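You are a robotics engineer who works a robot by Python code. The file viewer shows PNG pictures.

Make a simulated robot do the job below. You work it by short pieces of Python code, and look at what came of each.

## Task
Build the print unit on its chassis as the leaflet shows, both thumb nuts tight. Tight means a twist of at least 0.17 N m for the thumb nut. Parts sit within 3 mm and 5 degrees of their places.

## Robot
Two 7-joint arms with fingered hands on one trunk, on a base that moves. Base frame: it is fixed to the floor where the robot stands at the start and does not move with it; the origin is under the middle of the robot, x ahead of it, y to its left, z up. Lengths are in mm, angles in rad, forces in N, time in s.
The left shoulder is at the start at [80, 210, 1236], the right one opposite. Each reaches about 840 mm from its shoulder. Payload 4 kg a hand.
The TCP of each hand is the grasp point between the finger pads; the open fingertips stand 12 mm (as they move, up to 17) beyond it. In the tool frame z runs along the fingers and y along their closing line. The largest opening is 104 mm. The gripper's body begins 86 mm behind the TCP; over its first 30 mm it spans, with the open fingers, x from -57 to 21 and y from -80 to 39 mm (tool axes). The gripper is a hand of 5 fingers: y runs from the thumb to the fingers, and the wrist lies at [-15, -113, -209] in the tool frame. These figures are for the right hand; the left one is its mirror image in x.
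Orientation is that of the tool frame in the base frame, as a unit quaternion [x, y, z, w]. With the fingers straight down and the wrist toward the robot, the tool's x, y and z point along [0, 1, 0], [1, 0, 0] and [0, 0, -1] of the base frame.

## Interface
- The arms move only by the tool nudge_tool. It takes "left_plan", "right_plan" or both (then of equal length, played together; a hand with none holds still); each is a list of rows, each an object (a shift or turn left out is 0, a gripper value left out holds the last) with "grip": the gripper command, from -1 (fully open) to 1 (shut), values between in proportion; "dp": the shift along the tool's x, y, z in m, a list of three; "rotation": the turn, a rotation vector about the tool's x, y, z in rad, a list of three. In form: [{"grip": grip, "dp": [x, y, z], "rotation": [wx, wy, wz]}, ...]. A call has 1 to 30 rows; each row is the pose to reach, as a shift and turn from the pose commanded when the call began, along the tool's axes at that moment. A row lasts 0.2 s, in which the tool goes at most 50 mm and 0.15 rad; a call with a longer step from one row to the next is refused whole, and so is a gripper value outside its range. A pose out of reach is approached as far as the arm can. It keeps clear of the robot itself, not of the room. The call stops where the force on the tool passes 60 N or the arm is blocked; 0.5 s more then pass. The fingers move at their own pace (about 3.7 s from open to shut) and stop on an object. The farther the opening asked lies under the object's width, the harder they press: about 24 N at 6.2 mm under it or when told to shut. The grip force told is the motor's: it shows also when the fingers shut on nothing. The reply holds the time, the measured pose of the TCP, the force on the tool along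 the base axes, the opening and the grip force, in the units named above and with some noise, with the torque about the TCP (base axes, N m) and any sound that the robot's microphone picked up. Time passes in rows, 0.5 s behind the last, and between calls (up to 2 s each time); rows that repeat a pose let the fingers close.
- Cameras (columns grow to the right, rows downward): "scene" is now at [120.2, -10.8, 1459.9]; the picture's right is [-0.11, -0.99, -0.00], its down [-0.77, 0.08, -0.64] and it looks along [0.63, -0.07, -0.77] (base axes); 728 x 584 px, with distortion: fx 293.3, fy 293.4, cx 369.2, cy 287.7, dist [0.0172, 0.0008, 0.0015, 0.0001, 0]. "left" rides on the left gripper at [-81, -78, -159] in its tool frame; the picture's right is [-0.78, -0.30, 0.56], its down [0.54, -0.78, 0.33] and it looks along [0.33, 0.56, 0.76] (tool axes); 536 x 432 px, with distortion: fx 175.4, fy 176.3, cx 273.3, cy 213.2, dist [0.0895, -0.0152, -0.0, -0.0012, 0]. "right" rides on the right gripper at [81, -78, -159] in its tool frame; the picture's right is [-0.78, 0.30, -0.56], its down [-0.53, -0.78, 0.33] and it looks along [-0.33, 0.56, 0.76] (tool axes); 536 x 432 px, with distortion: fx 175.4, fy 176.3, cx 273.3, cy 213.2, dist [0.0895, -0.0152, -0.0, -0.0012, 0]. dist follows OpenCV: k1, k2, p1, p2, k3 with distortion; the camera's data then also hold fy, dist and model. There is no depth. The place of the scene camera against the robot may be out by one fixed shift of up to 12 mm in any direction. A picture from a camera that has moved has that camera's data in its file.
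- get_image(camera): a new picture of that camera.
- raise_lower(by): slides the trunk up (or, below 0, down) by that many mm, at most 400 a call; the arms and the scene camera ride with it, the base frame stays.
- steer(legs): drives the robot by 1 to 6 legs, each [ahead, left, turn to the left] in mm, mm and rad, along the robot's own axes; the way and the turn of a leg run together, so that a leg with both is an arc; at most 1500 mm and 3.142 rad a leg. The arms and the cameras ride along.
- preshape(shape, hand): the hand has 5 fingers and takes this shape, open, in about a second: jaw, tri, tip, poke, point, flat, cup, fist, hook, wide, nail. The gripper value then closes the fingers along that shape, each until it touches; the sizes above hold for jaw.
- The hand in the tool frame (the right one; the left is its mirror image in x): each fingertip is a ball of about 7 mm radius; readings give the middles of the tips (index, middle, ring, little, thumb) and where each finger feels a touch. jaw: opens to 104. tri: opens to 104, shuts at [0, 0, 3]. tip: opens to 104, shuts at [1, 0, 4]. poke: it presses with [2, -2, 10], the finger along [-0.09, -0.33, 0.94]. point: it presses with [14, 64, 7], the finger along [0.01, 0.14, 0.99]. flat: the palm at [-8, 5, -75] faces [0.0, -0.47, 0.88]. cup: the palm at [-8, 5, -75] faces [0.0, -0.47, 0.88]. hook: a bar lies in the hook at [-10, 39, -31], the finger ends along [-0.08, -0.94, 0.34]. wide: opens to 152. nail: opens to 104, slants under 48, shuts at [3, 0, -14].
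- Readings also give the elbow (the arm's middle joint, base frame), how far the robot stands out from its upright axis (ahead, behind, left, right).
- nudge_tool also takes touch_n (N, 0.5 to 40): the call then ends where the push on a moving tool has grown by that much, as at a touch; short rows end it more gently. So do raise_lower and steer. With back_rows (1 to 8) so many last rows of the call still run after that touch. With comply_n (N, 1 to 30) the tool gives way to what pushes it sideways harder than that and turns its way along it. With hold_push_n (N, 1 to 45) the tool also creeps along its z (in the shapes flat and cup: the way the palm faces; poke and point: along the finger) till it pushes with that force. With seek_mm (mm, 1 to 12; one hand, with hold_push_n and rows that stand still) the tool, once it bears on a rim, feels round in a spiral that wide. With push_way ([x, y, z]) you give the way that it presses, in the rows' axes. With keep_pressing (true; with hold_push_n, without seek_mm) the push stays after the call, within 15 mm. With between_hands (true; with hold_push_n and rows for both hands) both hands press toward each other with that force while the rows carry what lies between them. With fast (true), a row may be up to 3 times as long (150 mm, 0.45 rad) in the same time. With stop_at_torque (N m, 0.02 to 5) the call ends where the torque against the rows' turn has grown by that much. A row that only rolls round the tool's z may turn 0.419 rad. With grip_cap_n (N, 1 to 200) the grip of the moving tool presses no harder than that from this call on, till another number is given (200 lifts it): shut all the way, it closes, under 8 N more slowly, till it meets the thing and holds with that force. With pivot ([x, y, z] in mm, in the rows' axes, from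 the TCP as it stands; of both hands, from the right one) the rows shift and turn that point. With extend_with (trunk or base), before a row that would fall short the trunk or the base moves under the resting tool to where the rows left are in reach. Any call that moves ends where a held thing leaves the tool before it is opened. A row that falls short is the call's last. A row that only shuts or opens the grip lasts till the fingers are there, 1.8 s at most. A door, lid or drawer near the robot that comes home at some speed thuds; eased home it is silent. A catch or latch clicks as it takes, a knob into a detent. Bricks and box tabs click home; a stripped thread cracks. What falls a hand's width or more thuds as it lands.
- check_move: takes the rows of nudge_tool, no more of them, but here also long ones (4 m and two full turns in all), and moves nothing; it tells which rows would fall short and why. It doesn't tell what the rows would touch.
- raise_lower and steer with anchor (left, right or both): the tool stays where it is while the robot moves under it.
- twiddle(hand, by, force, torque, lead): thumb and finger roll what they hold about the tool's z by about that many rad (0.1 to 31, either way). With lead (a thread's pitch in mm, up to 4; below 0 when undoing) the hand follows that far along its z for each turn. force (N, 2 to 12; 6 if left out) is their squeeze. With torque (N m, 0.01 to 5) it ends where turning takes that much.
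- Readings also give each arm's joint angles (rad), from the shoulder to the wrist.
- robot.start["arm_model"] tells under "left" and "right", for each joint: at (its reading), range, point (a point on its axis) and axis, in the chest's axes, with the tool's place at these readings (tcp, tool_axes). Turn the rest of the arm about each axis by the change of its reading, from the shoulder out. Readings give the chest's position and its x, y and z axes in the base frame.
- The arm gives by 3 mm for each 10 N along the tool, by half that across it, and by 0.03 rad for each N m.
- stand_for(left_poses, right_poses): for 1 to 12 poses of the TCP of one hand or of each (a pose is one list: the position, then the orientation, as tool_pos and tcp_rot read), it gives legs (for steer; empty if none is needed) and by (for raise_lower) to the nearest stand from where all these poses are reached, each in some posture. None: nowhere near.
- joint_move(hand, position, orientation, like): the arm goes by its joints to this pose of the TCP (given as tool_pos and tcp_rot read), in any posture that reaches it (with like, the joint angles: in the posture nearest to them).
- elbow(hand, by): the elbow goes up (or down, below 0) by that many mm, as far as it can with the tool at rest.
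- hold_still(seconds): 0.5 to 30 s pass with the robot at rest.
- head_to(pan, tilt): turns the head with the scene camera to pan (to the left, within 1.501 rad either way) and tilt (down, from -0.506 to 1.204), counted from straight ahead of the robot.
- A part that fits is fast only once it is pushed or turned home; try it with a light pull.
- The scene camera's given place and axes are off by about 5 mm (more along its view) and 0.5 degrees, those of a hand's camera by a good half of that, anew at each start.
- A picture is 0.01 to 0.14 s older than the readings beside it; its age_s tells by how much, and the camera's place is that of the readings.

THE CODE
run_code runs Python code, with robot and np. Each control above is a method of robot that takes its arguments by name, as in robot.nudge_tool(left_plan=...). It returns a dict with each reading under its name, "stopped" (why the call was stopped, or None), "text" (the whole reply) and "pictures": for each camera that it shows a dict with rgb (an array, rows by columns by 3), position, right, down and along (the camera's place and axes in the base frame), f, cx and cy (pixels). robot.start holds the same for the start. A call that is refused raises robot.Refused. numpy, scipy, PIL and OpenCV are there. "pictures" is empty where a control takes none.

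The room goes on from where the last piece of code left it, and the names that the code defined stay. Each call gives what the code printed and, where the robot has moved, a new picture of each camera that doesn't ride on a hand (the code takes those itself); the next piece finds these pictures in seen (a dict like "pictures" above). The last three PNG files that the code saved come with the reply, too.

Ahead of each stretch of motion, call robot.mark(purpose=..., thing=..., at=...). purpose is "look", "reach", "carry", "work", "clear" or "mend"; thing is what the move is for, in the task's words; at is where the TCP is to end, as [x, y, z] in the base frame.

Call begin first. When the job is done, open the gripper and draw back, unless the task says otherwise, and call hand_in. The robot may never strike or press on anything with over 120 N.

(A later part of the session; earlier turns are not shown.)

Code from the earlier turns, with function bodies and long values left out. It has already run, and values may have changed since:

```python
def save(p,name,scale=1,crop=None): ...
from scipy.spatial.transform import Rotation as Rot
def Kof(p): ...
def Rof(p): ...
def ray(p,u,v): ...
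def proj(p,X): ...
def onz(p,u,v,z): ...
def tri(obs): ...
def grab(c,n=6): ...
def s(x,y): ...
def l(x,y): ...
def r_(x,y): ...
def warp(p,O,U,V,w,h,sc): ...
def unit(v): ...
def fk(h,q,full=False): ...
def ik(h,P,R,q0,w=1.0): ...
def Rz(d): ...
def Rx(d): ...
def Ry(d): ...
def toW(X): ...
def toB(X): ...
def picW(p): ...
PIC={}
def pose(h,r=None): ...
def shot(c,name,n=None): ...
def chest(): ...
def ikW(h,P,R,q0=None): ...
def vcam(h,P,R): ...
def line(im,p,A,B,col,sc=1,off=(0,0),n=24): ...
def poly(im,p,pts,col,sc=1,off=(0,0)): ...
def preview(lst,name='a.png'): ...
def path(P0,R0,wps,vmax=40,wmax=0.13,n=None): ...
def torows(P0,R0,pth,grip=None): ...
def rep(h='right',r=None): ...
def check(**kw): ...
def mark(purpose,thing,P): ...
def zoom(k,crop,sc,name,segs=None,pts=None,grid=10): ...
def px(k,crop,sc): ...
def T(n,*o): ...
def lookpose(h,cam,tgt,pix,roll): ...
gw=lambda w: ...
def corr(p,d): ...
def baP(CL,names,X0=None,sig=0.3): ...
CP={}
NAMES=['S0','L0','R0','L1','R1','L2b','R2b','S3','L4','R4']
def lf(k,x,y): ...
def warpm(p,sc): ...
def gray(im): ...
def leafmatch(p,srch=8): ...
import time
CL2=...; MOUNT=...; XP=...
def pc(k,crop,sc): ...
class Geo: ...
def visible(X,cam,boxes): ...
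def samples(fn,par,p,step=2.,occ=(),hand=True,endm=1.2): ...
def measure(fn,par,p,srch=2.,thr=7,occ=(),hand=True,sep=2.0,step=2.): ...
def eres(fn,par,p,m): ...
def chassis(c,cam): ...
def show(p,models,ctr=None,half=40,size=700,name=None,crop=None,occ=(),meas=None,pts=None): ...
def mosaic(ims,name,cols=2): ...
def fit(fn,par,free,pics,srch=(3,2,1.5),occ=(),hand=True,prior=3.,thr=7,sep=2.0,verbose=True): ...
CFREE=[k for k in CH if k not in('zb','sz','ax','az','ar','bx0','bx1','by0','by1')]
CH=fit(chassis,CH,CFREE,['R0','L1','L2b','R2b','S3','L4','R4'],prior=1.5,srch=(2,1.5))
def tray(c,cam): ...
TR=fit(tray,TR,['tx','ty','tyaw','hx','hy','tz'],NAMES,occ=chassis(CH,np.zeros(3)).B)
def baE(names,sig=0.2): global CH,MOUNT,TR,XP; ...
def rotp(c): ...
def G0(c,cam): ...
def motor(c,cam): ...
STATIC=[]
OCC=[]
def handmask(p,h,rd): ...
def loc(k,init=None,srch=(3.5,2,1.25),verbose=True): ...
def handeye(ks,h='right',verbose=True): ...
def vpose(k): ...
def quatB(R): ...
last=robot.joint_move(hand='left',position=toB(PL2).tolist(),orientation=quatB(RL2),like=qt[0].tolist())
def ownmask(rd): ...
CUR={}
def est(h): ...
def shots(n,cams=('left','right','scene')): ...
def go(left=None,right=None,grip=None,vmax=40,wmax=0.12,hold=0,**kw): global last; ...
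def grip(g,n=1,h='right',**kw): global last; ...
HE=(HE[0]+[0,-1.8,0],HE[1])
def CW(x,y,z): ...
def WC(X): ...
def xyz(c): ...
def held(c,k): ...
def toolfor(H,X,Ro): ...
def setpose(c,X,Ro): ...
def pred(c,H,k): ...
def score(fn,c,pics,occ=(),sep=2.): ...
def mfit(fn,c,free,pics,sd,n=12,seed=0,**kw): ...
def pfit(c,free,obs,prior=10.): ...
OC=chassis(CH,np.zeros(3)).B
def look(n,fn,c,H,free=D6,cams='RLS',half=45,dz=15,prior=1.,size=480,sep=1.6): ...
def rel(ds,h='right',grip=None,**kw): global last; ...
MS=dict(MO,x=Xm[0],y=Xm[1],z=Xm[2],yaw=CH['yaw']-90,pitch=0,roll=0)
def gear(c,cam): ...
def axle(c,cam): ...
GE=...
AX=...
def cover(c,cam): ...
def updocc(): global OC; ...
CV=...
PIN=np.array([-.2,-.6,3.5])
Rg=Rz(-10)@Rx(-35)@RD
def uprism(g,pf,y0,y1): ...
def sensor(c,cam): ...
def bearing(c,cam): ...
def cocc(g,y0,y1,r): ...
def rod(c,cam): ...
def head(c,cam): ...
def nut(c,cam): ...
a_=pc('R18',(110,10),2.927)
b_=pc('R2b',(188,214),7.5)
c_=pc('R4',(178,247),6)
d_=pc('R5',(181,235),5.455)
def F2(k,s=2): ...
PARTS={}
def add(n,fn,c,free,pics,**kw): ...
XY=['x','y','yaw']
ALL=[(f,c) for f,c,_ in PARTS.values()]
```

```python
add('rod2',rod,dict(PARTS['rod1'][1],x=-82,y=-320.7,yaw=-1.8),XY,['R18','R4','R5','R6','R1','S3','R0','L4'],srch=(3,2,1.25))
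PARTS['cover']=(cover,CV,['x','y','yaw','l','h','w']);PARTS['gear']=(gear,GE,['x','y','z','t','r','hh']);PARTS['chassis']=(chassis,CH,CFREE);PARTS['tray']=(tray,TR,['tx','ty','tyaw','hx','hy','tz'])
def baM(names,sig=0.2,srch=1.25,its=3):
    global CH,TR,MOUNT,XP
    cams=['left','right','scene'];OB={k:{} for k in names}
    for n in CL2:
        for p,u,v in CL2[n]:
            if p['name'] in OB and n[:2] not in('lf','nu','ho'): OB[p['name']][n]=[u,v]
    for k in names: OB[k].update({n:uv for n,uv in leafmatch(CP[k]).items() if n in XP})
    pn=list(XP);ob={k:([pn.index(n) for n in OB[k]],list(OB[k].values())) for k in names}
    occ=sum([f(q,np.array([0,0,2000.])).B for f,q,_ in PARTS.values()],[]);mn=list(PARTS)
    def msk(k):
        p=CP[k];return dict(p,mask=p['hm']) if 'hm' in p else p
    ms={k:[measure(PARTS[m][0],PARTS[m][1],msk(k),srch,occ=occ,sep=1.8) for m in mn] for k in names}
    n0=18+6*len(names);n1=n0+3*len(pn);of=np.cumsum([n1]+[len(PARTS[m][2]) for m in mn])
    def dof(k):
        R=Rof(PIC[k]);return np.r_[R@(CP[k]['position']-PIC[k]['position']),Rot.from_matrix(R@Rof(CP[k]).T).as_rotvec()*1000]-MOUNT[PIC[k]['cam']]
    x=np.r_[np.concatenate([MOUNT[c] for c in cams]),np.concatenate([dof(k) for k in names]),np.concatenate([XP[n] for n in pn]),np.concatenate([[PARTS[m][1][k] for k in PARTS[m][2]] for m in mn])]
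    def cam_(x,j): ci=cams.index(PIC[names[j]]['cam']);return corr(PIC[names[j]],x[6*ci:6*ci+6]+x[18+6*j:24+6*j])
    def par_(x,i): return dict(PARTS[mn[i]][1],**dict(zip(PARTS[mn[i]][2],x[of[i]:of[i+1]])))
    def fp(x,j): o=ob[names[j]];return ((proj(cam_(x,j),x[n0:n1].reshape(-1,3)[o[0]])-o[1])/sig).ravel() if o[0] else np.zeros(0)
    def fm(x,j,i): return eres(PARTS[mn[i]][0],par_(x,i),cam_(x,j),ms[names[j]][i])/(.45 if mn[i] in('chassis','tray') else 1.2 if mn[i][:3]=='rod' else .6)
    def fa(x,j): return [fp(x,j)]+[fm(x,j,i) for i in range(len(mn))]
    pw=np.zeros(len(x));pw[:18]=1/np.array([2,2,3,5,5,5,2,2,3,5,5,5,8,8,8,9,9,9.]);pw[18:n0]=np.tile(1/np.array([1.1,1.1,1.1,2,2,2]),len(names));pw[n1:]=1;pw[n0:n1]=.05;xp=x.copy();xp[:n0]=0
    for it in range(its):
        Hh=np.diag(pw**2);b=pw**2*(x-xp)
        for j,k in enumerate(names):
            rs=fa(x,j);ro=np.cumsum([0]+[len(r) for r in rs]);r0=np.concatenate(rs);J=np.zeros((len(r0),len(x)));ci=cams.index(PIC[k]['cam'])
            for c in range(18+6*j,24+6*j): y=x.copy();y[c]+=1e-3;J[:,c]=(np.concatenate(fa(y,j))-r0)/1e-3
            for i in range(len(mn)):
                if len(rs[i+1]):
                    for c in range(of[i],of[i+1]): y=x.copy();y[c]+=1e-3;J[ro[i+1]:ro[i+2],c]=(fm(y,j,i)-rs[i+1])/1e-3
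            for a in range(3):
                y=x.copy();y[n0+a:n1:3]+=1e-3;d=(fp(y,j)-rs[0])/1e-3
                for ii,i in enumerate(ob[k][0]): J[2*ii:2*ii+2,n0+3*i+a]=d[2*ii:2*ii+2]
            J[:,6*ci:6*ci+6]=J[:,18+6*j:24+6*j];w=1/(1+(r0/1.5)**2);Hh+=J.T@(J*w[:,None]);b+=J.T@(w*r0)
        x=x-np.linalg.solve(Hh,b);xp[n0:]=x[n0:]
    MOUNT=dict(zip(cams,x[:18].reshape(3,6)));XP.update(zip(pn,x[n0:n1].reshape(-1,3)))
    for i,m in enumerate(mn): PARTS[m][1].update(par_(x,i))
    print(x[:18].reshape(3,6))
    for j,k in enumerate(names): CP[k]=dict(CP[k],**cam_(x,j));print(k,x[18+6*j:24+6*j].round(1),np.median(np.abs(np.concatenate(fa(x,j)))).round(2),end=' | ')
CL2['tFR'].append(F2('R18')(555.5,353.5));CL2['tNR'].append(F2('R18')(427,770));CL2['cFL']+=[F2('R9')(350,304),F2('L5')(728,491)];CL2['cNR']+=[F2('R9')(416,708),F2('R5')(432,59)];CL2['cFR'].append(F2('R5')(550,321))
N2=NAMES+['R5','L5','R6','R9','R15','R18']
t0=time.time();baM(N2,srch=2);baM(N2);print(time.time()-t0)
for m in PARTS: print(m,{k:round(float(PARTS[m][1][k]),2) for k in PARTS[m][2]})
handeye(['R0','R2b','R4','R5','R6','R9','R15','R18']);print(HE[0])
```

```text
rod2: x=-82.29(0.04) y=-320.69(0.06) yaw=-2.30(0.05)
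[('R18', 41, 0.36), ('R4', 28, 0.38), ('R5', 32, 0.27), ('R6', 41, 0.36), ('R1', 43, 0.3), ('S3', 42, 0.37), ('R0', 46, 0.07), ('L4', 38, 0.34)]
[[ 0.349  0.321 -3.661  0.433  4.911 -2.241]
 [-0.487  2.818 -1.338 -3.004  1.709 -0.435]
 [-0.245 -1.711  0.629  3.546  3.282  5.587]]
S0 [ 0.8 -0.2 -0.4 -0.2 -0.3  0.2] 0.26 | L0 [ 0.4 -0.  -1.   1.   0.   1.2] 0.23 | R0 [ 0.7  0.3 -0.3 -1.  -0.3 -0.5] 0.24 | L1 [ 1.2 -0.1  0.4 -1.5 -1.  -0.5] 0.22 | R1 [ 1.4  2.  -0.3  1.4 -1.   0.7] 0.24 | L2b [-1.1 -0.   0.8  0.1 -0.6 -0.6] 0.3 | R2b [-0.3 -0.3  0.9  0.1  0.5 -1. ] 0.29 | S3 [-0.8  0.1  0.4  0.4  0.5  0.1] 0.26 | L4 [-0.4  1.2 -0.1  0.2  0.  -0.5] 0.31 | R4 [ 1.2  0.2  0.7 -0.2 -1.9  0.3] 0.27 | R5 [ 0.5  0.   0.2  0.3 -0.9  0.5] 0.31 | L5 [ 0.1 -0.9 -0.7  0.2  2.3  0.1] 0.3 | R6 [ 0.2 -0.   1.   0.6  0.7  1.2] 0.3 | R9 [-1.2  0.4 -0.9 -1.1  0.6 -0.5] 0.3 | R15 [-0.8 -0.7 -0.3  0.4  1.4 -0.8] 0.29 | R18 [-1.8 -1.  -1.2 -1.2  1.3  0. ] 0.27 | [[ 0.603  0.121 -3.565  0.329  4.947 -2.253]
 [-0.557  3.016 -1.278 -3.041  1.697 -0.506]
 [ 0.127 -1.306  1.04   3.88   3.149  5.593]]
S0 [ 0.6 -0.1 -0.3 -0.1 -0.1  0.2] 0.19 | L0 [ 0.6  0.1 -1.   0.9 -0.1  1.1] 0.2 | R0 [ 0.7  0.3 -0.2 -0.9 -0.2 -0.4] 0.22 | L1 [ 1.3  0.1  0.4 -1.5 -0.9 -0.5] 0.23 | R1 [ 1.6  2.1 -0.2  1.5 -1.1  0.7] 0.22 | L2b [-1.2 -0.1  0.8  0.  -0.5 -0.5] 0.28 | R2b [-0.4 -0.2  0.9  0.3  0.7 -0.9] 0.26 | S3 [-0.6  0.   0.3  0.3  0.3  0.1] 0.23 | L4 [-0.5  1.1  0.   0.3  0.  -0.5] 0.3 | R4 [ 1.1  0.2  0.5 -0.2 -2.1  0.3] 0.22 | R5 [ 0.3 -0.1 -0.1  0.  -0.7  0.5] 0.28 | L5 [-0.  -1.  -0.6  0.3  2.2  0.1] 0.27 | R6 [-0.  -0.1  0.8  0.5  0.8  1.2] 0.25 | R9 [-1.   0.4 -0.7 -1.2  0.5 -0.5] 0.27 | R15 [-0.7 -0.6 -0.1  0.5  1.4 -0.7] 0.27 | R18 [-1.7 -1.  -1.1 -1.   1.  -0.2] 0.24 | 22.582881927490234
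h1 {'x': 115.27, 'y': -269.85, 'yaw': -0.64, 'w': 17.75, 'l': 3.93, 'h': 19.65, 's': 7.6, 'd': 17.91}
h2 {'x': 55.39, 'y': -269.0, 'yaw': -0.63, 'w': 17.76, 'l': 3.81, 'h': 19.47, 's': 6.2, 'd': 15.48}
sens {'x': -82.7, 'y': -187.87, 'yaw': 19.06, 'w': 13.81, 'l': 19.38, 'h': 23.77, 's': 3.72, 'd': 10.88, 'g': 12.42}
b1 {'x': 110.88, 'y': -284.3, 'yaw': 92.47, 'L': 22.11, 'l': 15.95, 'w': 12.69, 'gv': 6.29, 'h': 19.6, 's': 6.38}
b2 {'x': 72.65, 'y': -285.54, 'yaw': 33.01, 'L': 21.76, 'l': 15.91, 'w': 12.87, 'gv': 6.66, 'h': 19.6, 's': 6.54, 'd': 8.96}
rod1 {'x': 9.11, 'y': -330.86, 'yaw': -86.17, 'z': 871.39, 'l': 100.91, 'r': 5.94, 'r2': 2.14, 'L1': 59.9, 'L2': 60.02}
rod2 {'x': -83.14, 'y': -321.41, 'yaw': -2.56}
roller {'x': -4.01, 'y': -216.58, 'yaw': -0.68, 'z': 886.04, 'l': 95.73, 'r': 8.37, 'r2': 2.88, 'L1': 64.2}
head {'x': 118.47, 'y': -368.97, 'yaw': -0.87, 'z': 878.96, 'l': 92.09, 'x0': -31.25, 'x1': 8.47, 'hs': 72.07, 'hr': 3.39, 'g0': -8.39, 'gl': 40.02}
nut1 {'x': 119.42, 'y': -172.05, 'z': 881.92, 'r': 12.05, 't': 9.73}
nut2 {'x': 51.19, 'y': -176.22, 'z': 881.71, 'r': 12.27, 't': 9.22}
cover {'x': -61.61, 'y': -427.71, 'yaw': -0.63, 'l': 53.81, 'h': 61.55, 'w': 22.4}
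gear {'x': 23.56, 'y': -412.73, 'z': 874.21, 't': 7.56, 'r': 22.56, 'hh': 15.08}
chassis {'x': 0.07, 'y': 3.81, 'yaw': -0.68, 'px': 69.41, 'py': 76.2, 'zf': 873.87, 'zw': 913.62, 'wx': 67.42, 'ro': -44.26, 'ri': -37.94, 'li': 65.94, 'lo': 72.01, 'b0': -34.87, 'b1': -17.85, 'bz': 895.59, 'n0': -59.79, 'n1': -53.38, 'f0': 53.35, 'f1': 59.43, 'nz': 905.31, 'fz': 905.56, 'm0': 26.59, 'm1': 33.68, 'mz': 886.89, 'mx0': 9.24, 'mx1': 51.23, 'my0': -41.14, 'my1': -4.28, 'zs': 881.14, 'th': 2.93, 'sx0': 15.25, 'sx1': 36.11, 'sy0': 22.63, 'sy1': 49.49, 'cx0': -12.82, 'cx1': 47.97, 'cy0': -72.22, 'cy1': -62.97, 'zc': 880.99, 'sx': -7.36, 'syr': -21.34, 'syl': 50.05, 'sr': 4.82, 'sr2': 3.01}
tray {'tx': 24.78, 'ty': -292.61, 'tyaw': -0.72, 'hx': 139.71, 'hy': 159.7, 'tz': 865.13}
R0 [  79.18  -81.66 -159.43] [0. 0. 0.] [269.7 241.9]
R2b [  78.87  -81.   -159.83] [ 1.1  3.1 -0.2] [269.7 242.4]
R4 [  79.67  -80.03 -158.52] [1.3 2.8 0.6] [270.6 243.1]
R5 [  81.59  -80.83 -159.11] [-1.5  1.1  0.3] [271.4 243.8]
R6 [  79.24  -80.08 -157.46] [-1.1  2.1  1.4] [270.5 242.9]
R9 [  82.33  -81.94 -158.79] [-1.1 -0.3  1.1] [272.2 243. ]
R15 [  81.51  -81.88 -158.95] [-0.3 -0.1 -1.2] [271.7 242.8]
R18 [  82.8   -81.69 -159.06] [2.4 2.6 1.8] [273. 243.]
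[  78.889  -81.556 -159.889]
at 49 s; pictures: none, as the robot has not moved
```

```python
HE=handeye(['R0','R2b','R4','R5','R6','R9','R15','R18'],verbose=False)
P_,R_=vpose('R15');print('touch mid in C',WC(P_+R_@[-.3,-.3,3.3]))
for m in['h1','h2','sens','b1','b2','cover']:
    c=PARTS[m][1];dz=c['z']-865.2;c['z']=865.2
    for k in('h','d','g'):
        if k in c: c[k]+=dz
Xm=CW(30.2,-22.7,873.5);MS.update(x=Xm[0],y=Xm[1],z=Xm[2],yaw=CH['yaw']-90)
def setstatic(names):
    STATIC[:]=[(motor,MS)]+[PARTS[m][:2] for m in names if m[:3]!='rod'];OCC[:]=[PARTS[m][:2] for m in names if m[:3]=='rod'];updocc()
STILL=['h1','h2','sens','b1','b2','rod1','rod2','roller','head','nut1','nut2','cover'];setstatic(STILL)
AX=fit(axle,dict(AX,z=909),['x','z','y1','y2','r','R'],['R2b','R0','L2b','L1','R4','R5','S3','R6'],srch=(1.25,1),sep=1.2,occ=chassis(CH,np.zeros(3)).B,prior=1,thr=5)
loc('L18');loc('R18');CP['R18']['mask']=ownmask(last)
GE.update(fit(gear,GE,['x','y','z','t','r','hh','hr'],['R18','R2b','R1','L18','R15','S3'],prior=1.5,srch=(1.25,1),sep=1.6))
CUR['right']=(last['clock'],)+vpose('R18');print(CUR['right'][1],pose('right')[0])
Pg=xyz(GE)+[0,0,GE['t']/2+.3]-Rg@PIN
go(right=[(Pg+[0,2,12],Rg),(Pg+[0,0,.5],Rg)],vmax=6,touch_n=4);print(Pg)
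shots(19)
def tipsin(c,k):
    P_,R_=vpose(k);t=np.array(last['right_fingertips'])[[0,4]]@R_.T+P_;print('tips in part frame',((t-xyz(c))@rotp(c)).round(1).tolist());return t
t=tipsin(GE,'R19')
mosaic([show(k,[(gear,GE)],xyz(GE)+[0,0,8],45,700,pts=t) for k in ['R19','L19']],'a.png',2)
```

```text
touch mid in C [ 29.941 -14.971 901.898]
x=7.76(0.07) z=908.63(0.18) y1=-50.03(0.18) y2=-64.18(0.27) r=2.16(0.07) R=4.59(0.16)
[('R2b', 24, 0.21), ('R0', 26, 0.14), ('L2b', 23, 0.19), ('L1', 20, 0.33), ('R4', 15, 0.15), ('R5', 21, 0.23), ('S3', 9, 0.47), ('R6', 19, 0.12)]
L18 d [-0.3 -0.1 -0.1 -0.6  0.5  1.8] sd [0.17 0.09 0.11] leaf 12 edges [418, 58, 64, 8, 16, 42, 4, 6, 42, 9, 21, 21, 9] med 0.33
R18 d [-1.7 -1.  -1.1 -0.9  1.1 -0.7] sd [0.14 0.08 0.05] leaf 0 edges [21, 44, 61, 80, 107, 44, 78, 90] med 0.42
x=23.60(0.07) y=-412.97(0.12) z=874.17(0.27) t=7.37(0.29) r=22.60(0.09) hh=14.50(0.29) hr=7.98(0.08)
[('R18', 59, 0.17), ('R2b', 68, 0.17), ('R1', 43, 0.22), ('L18', 31, 0.08), ('R15', 27, 0.05), ('S3', 55, 0.21)]
[  27.053 -405.146  907.097] [  27.715 -407.073  908.5  ]
right t 50.8 P [  24.4 -410.7  881.8] rot [ -8.2    5.57 -34.39] F [-0.5  0.3 -1. ] M [-0.01 -0.03  0.  ] w 54.6 gf 0.0 stop None
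    right joints allow a turn about the tool's z of [2.967, -1.571]
[  24.57  -410.934  880.912]
L19 d [-0.4 -0.2 -0.1 -0.7  0.7  2. ] sd [0.17 0.09 0.12] leaf 12 edges [434, 57, 65, 8, 17, 41, 3, 4, 42, 9, 20, 21, 9] med 0.36
R19 d [-0.9 -1.1 -0.2 -1.3  1.  -0. ] sd [0.11 0.06 0.04] leaf 0 edges [18, 55, 70, 90, 122, 46, 79, 98] med 0.46
S19 d [-0.1 -0.2  0.4 -0.  -0.   0.3] sd [0.57 0.54 0.22] leaf 40 edges [165, 50, 25, 4, 1, 7, 8, 3, 22, 11, 22, 18, 17] med 0.26
vpose [  23.93 -410.4   881.72] [ -8.24   5.59 -34.46] minus reading [-0.43  0.28 -0.08]
tips in part frame [[34.0, -6.2, 4.6], [-35.3, 7.3, 5.6]]
at 51 s; pictures: scene, a.png
```

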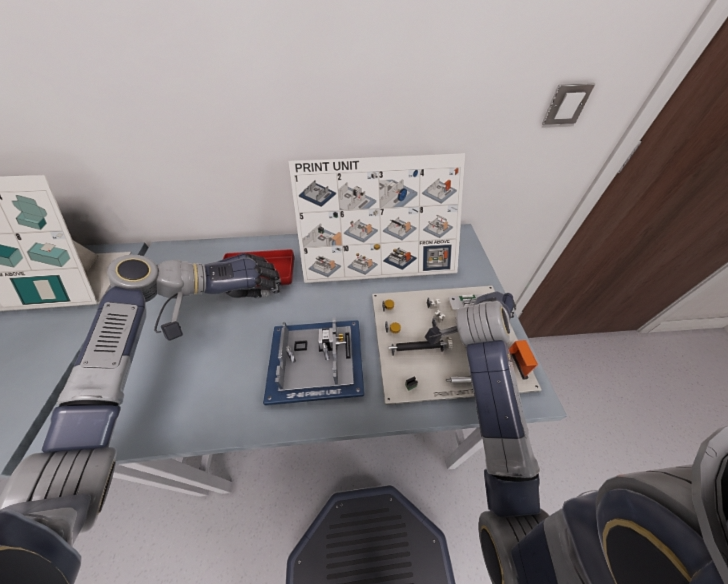

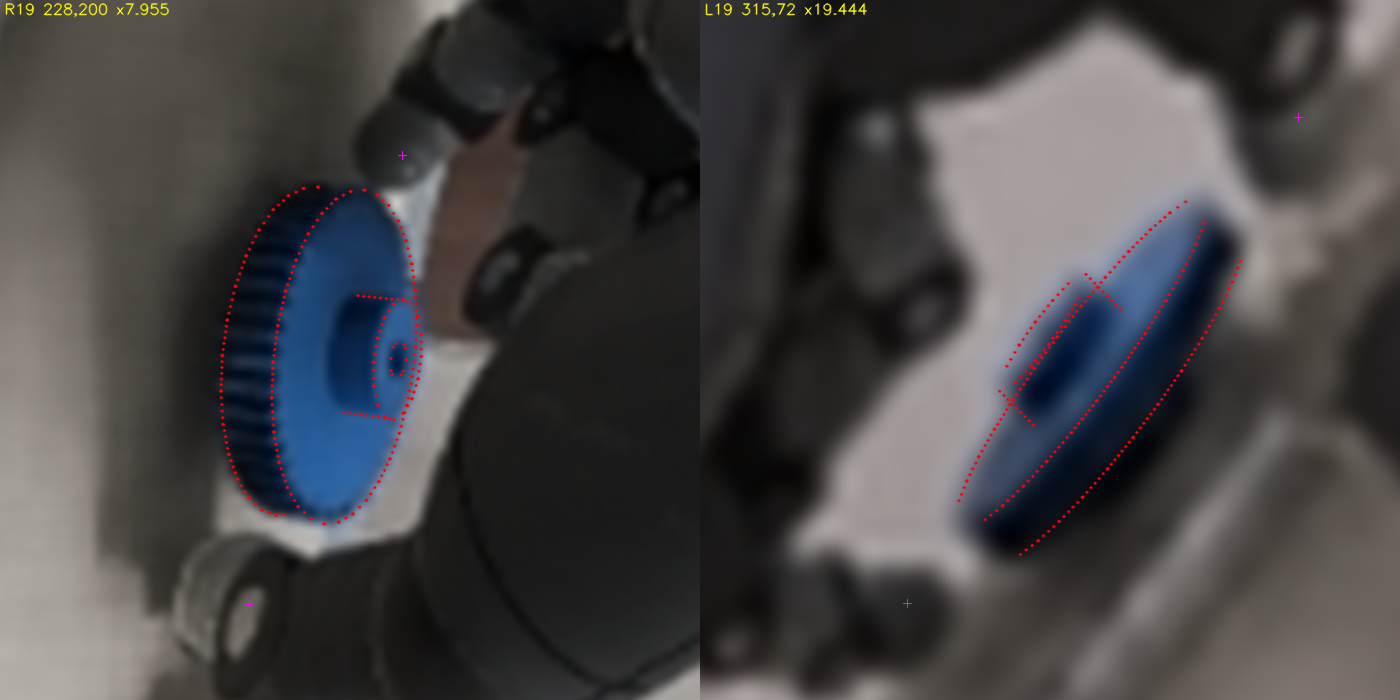

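```python
rel([[.2,-.4,-.8]]*3,grip=1)
shots(20)
G2=fit(gear,dict(GE,pitch=0,roll=0),['x','y','z','pitch','roll'],['R20','L20'],srch=(1.5,1),prior=1.5)
t=tipsin(G2,'R20')
mosaic([show(k,[(gear,G2)],xyz(GE)+[0,0,8],45,700,pts=t) for k in ['R20','L20']],'a.png',2)
```

```text
right t 52.6 P [  23.7 -411.5  880.1] rot [ -8.2    5.57 -34.39] F [ 0.6 -0.5  0.1] M [-0.   -0.02  0.  ] w 33.5 gf 23.9 stop None
    right_mean force [-0.12, -0.14, 0.11]
    right_touch [[-0.2, 20.3, 2.8], None, None, None, [0.1, -21.6, 2.8]]
    right joints allow a turn about the tool's z of [2.967, -1.571]
L20 d [-0.4 -0.2 -0.1 -0.6  0.5  1.8] sd [0.17 0.09 0.11] leaf 12 edges [437, 56, 64, 8, 17, 42, 4, 5, 42, 9, 19, 20, 9] med 0.34
R20 d [-1.1  0.  -0.3 -1.7  2.2 -1.8] sd [0.12 0.06 0.04] leaf 0 edges [18, 58, 72, 86, 120, 47, 80, 110] med 0.5
S20 d [-0.2 -0.2  0.5  0.  -0.   0.2] sd [0.57 0.55 0.22] leaf 40 edges [165, 51, 25, 4, 1, 7, 7, 4, 21, 12, 22, 18, 17] med 0.27
vpose [  23.81 -410.41  880.64] [ -8.19   5.58 -34.46] minus reading [0.12 1.04 0.54]
x=24.10(0.36) y=-412.84(0.85) z=873.97(0.38) pitch=0.02(0.68) roll=0.43(0.44)
[('R20', 32, 0.15), ('L20', 20, 0.12)]
tips in part frame [[23.2, -4.3, 3.2], [-25.5, 5.2, 4.3]]
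at 53 s; pictures: scene, a.png
```

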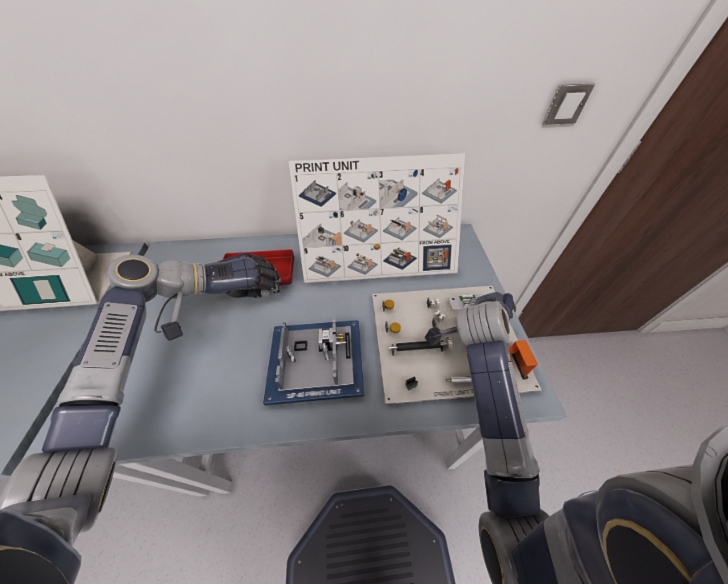

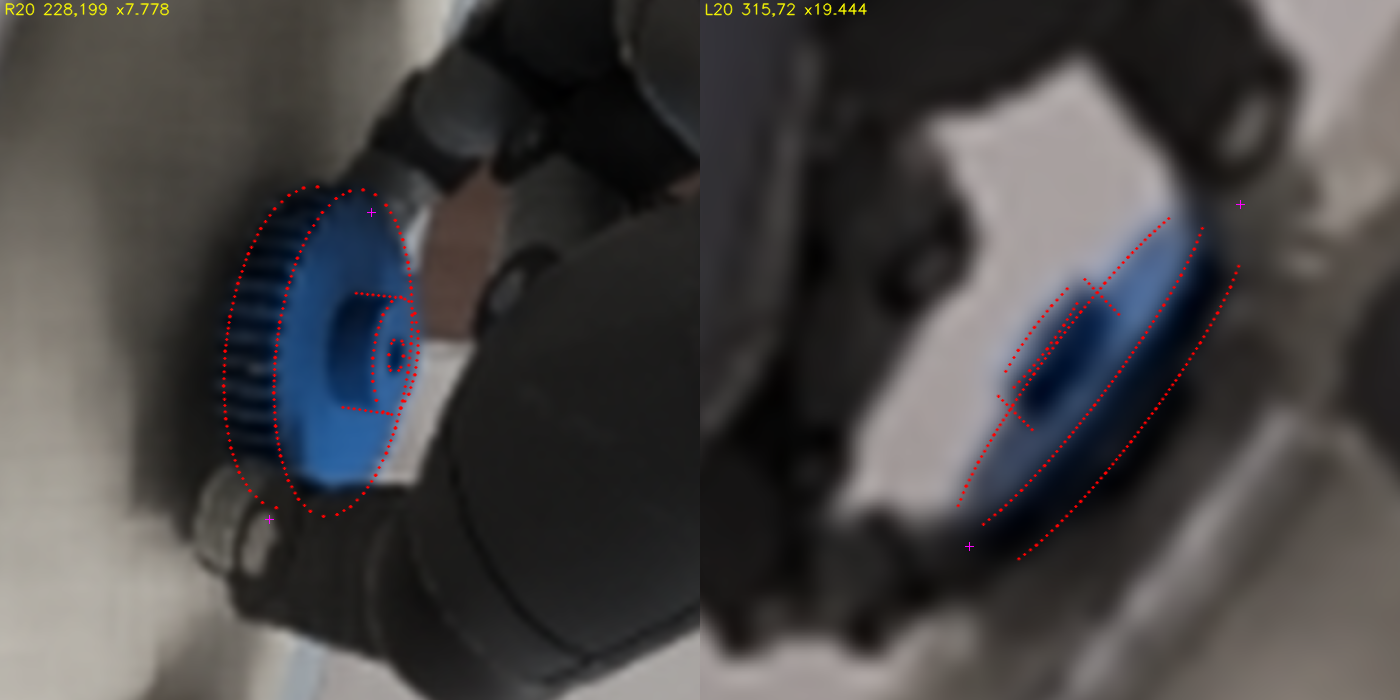

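```python
HD=held(dict(G2,pitch=0,roll=0,z=GE['z']),'R20')
Ro=Rz(CH['yaw'])@Rx(90)@Rz(10)
Xg=lambda y,dz=0:CW(AX['x'],y,AX['z']+dz)
P0,R0_=est('right')
w=[(P0+[0,0,12],R0_),(P0+[0,0,30],R0_),(P0+[0,25,75],R0_),toolfor(HD,Xg(-125,50),Ro),toolfor(HD,Xg(-95,12),Ro),toolfor(HD,Xg(-78,0),Ro)]
check(right=w+[toolfor(HD,Xg(-50),Ro)]);print(ikW('right',*w[-1]))
```

```text
every row is in reach
right fingertips at the last pose, as now bent (base frame): [[693.0, 63.0, 909.0], [647.0, 22.0, 937.0], [639.0, 10.0, 928.0], [635.0, -1.0, 921.0], [646.0, 81.0, 910.0]]
(array([-0.092, -0.114,  0.014,  1.88 ,  0.8  , -0.969,  0.265]), np.float64(0.0), np.float64(0.69), 'elbow', array([-399., -286.,  940.]), 'wrist', array([-110., -260., 1018.]))
at 53 s; pictures: scene
```

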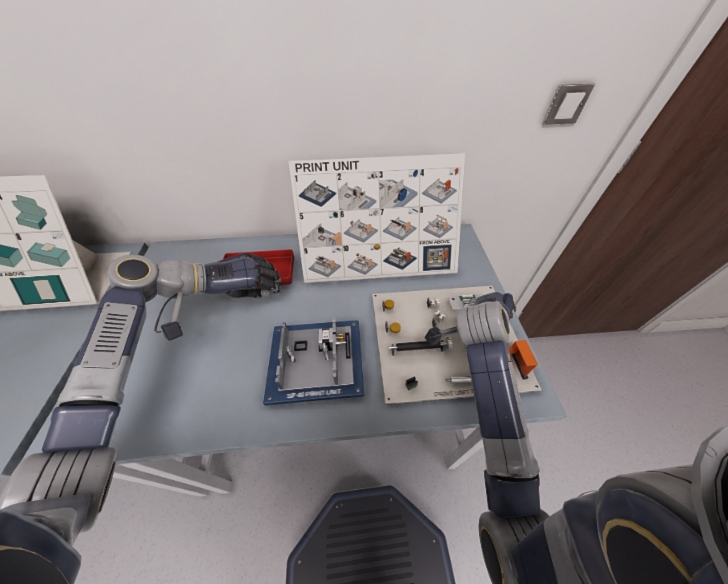

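```python
w[3]=toolfor(HD,Xg(-115,55),Ro);w[4]=toolfor(HD,Xg(-84,15),Ro);w[5]=toolfor(HD,Xg(-74,0),Ro)
mark('carry','blue gear',toolfor(HD,Xg(-50),Ro)[0])
go(right=w,vmax=22,wmax=0.1,hold=1)
G3=look(21,gear,GE,HD,free=['x','y','z','yaw','roll'],dz=0)
save(PIC['R21'],'r.png',2)
```

```text
right t 57.9 P [  6.1 -76.3 910.8] rot [-0.52 -0.73 54.93] F [-0.5  0.4 -0.8] M [-0.01 -0.01  0.03] w 33.4 gf 23.6 stop None
    right_touch [[0.6, 20.8, 3.6], None, None, None, [-1.1, -22.2, 2.5]]
    right joints allow a turn about the tool's z of [1.571, -3.316]
L21 d [-0.3 -0.1 -0.1 -0.8  0.4  1.6] sd [0.18 0.1  0.11] leaf 12 edges [416, 51, 65, 8, 38, 4, 12, 6, 20, 2] med 0.32
R21 d [ 0.7  1.9  1.1 -0.5 -1.4 -0.1] sd [0.15 0.11 0.06] leaf 17 edges [345, 18, 53, 27, 36, 30, 77, 56, 16] med 0.35
S21 d [-0.2 -0.5  0.7 -0.4 -0.1  0.2] sd [0.55 0.57 0.23] leaf 40 edges [164, 53, 26, 4, 2, 7, 6, 7, 23, 16, 23] med 0.25
vpose [  6.95 -77.88 908.41] [-0.55 -0.7  54.9 ] minus reading [ 0.84 -1.59 -2.39]
pred {'x': 7.74, 'y': -71.44, 'z': 906.04, 'yaw': -0.78, 'pitch': -9.85, 'roll': 89.75}
x=7.37(0.30) y=-71.98(0.18) z=907.16(0.34) yaw=-0.96(0.68) roll=89.53(0.51)
[('R21', 40, 0.11), ('L21', 12, 0.22), ('S21', 39, 0.28)]
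in chassis frame [  8.2  -75.7  907.16]
at 58 s; pictures: scene, a.png, r.png
```

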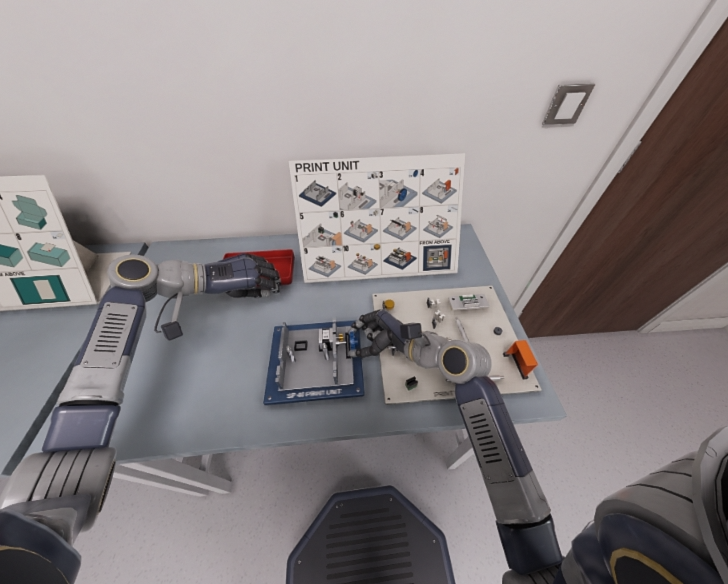

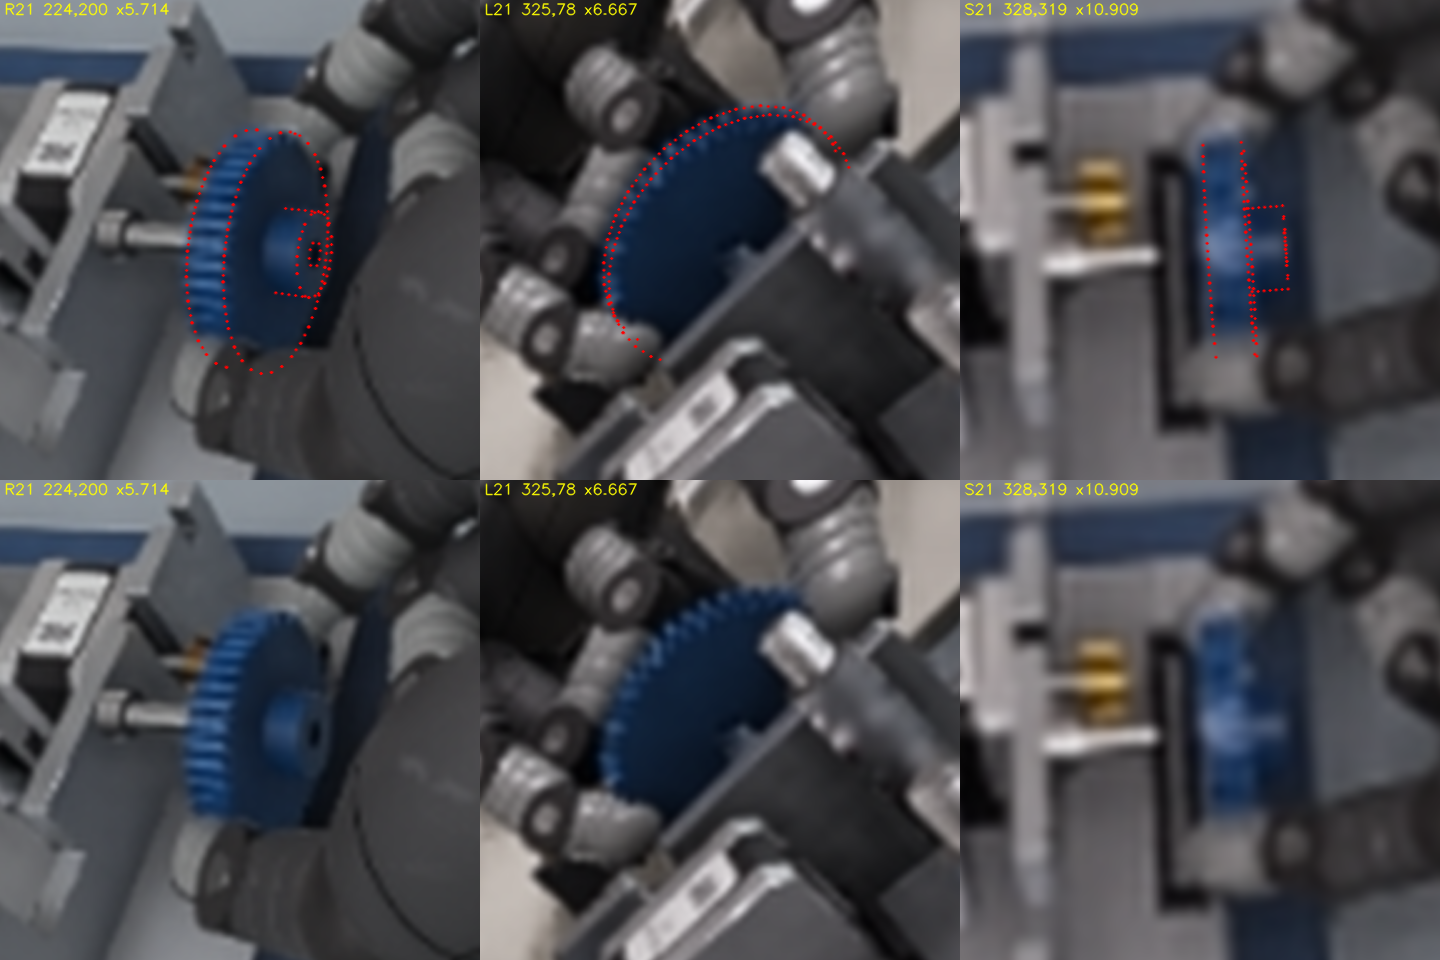

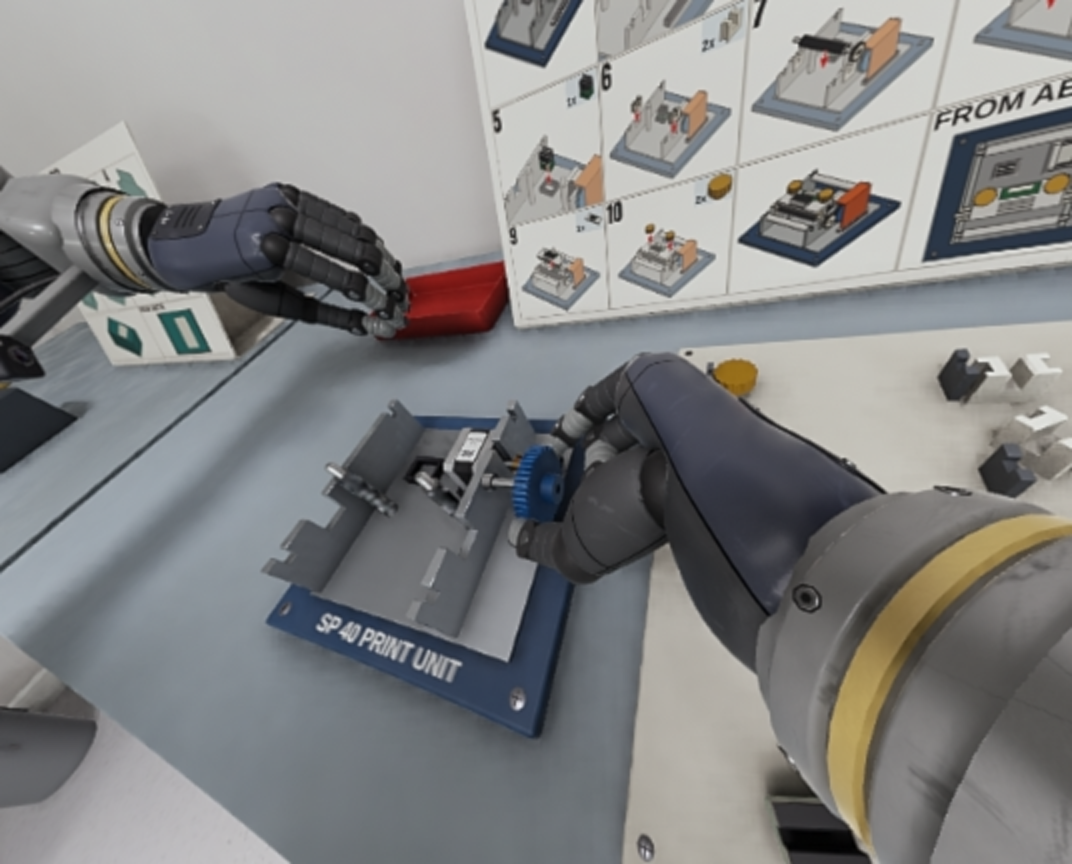

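```python
def enh(k,g=2.5,o=0):
    p=dict(CP[k]);p['rgb']=np.clip((p['rgb'].astype(float)-o)*g,0,255).astype(np.uint8);return p
shot('left','L21b',80);CP['L21b']=dict(CP['L21'],rgb=PIC['L21b']['rgb'],name='L21b')
gocc=gear(G3,np.zeros(3)).B
AX2=fit(axle,AX,['x','z','y1','y2','r','R'],['R2b','R0','L2b','L1','R4','R5','S3','R6','R21','L21b','L4','L5'],srch=(1.25,1),sep=1.2,occ=chassis(CH,np.zeros(3)).B,prior=1,thr=5)
G4=fit(gear,G3,['x','y','z','yaw','roll'],['R21','L21b'],srch=(1.25,1),sep=1.2,occ=OC,prior=1,thr=4);print(WC(xyz(G4)))
ctr=CW(8,-62,909)
mosaic([show(enh('L21b'),[(gear,G4),(axle,AX2)],ctr,24,700,occ=OC,pts=[xyz(G4)]),show(enh('L21b',3.5),[],ctr,24,700),show(enh('R21',1.6),[(gear,G4),(axle,AX2)],ctr+[0,-8,0],28,700,occ=OC+gocc),show(enh('L18',1.3),[(axle,AX2)],ctr,12,700,occ=OC)],'a.png')
```

```text
x=7.73(0.07) z=908.33(0.12) y1=-49.99(0.15) y2=-64.04(0.17) r=2.26(0.07) R=4.87(0.11)
[('R2b', 21, 0.15), ('R0', 24, 0.16), ('L2b', 24, 0.21), ('L1', 16, 0.27), ('R4', 15, 0.14), ('R5', 22, 0.16), ('S3', 9, 0.43), ('R6', 18, 0.11), ('R21', 25, 0.19), ('L21b', 10, 0.22), ('L4', 9, 0.08), ('L5', 8, 0.23)]
x=7.45(0.27) y=-71.98(0.21) z=907.28(0.29) yaw=-1.16(0.76) roll=89.91(0.58)
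[('R21', 44, 0.08), ('L21b', 26, 0.29)]
[  8.289 -75.694 907.279]
at 58 s; pictures: a.png
```

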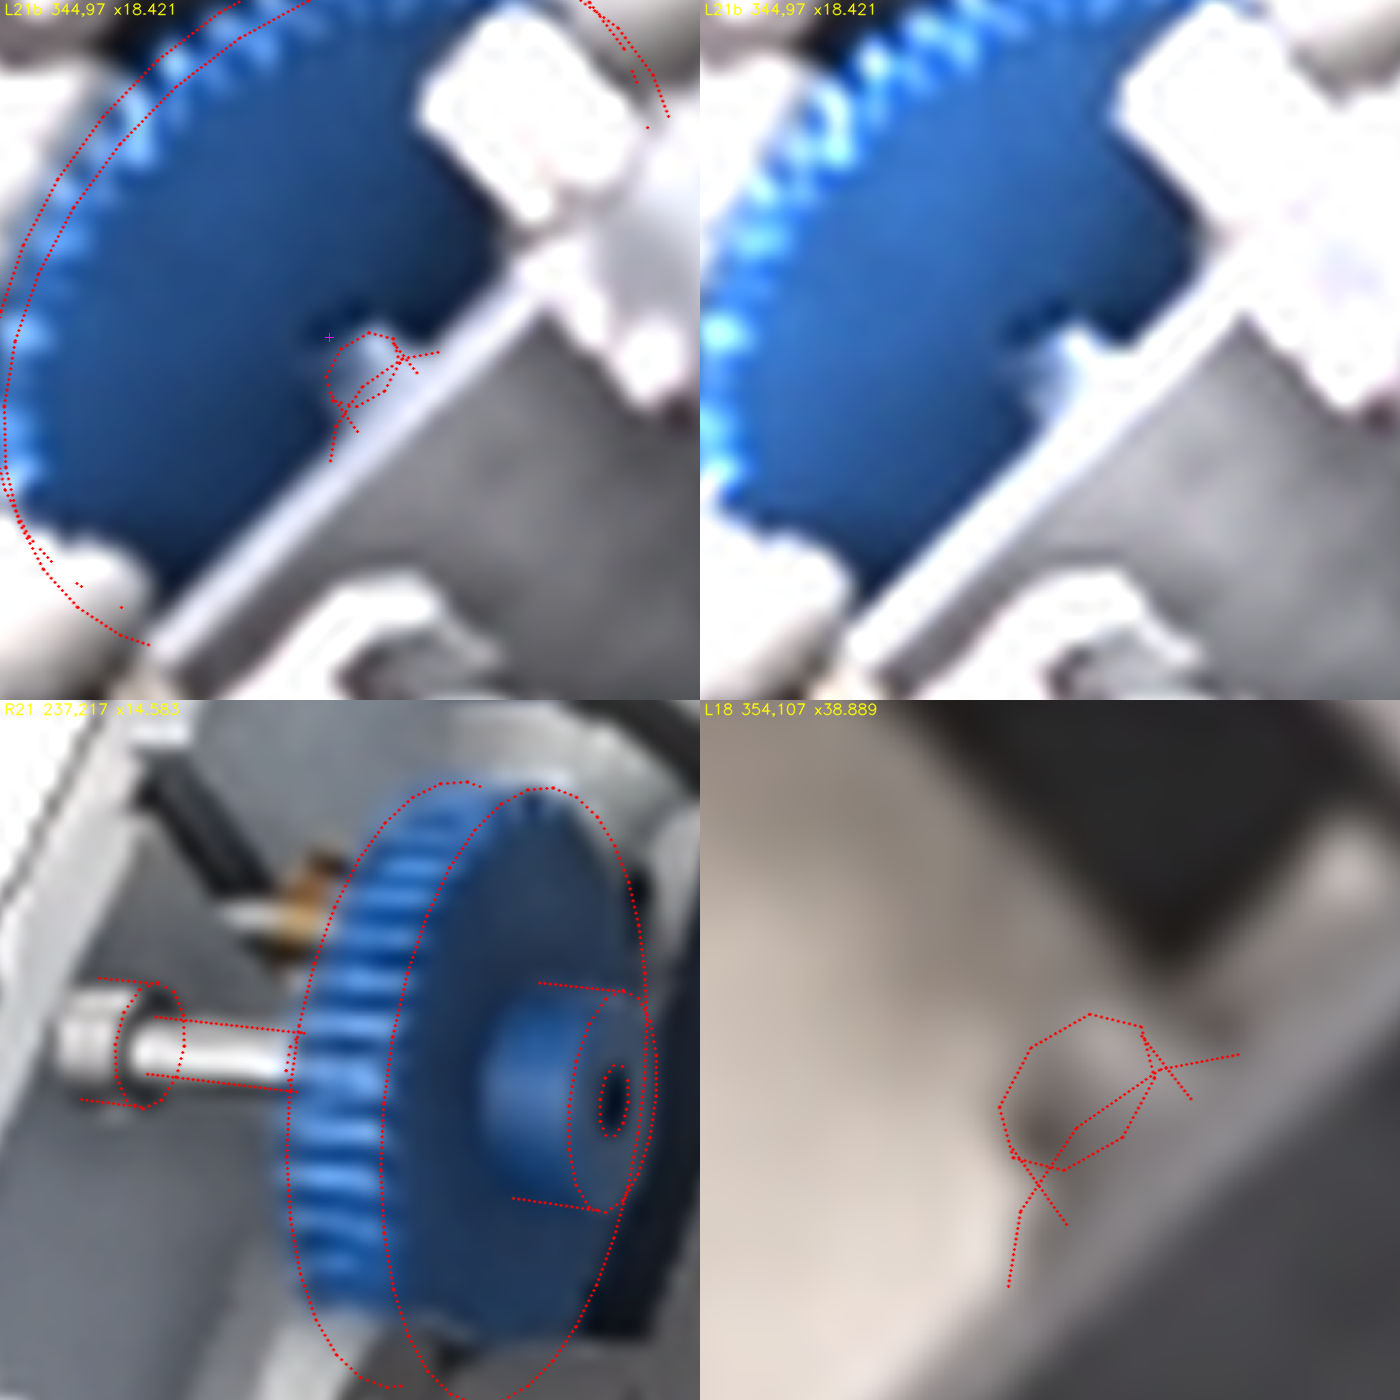

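```python
AX.update(AX2,z=908.45)
HD=held(dict(G4,x=7.3,z=907.1),'R21')
go(right=[toolfor(HD,Xg(-70),Ro),toolfor(HD,Xg(-50.5),Ro)],vmax=1.5,wmax=.02,touch_n=4,hold=2);print(toolfor(HD,Xg(-50),Ro)[0])
G3=look(22,gear,GE,HD,free=['x','y','z','yaw','roll'],dz=0,cams='RL')
```

```text
right t 62.1 P [  7.2 -53.8 912.1] rot [ 0.01 -0.57 55.33] F [-0.9 -1.9 -1.3] M [ 0.01 -0.02  0.01] w 32.8 gf 24.3 stop None
    right_mean force [-1.36, -1.78, -2.58]
    right_touch [[0.1, 21.2, 4.1], None, None, None, [-1.4, -22.0, 3.3]]
    right joints allow a turn about the tool's z of [2.443, -3.316]
[  6.895 -52.19  909.753]
L22 d [ 0.4 -0.1 -1.  -0.6  0.8  0.9] sd [0.18 0.09 0.11] leaf 12 edges [417, 48, 59, 8, 37, 2, 17, 6, 20] med 0.34
R22 d [ 1.3  1.8  0.6  0.5 -0.1 -0.2] sd [0.15 0.15 0.08] leaf 17 edges [270, 17, 59, 34, 1, 13, 31] med 0.31
S22 d [-0.2 -0.3  0.5 -0.2 -0.   0.3] sd [0.55 0.55 0.23] leaf 40 edges [163, 53, 24, 4, 3, 5, 6, 7, 23, 21, 23] med 0.27
vpose [  6.7  -52.99 910.05] [ 0.1  -0.68 55.32] minus reading [-0.5   0.8  -2.05]
pred {'x': 7.02, 'y': -47.07, 'z': 908.79, 'yaw': -0.85, 'pitch': -10.37, 'roll': 90.34}
x=6.60(0.32) y=-47.26(0.32) z=908.65(0.25) yaw=-0.06(1.07) roll=90.68(0.90)
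[('R22', 33, 0.19), ('L22', 13, 0.2)]
in chassis frame [  7.14 -50.98 908.65]
at 62 s; pictures: scene, a.png
```

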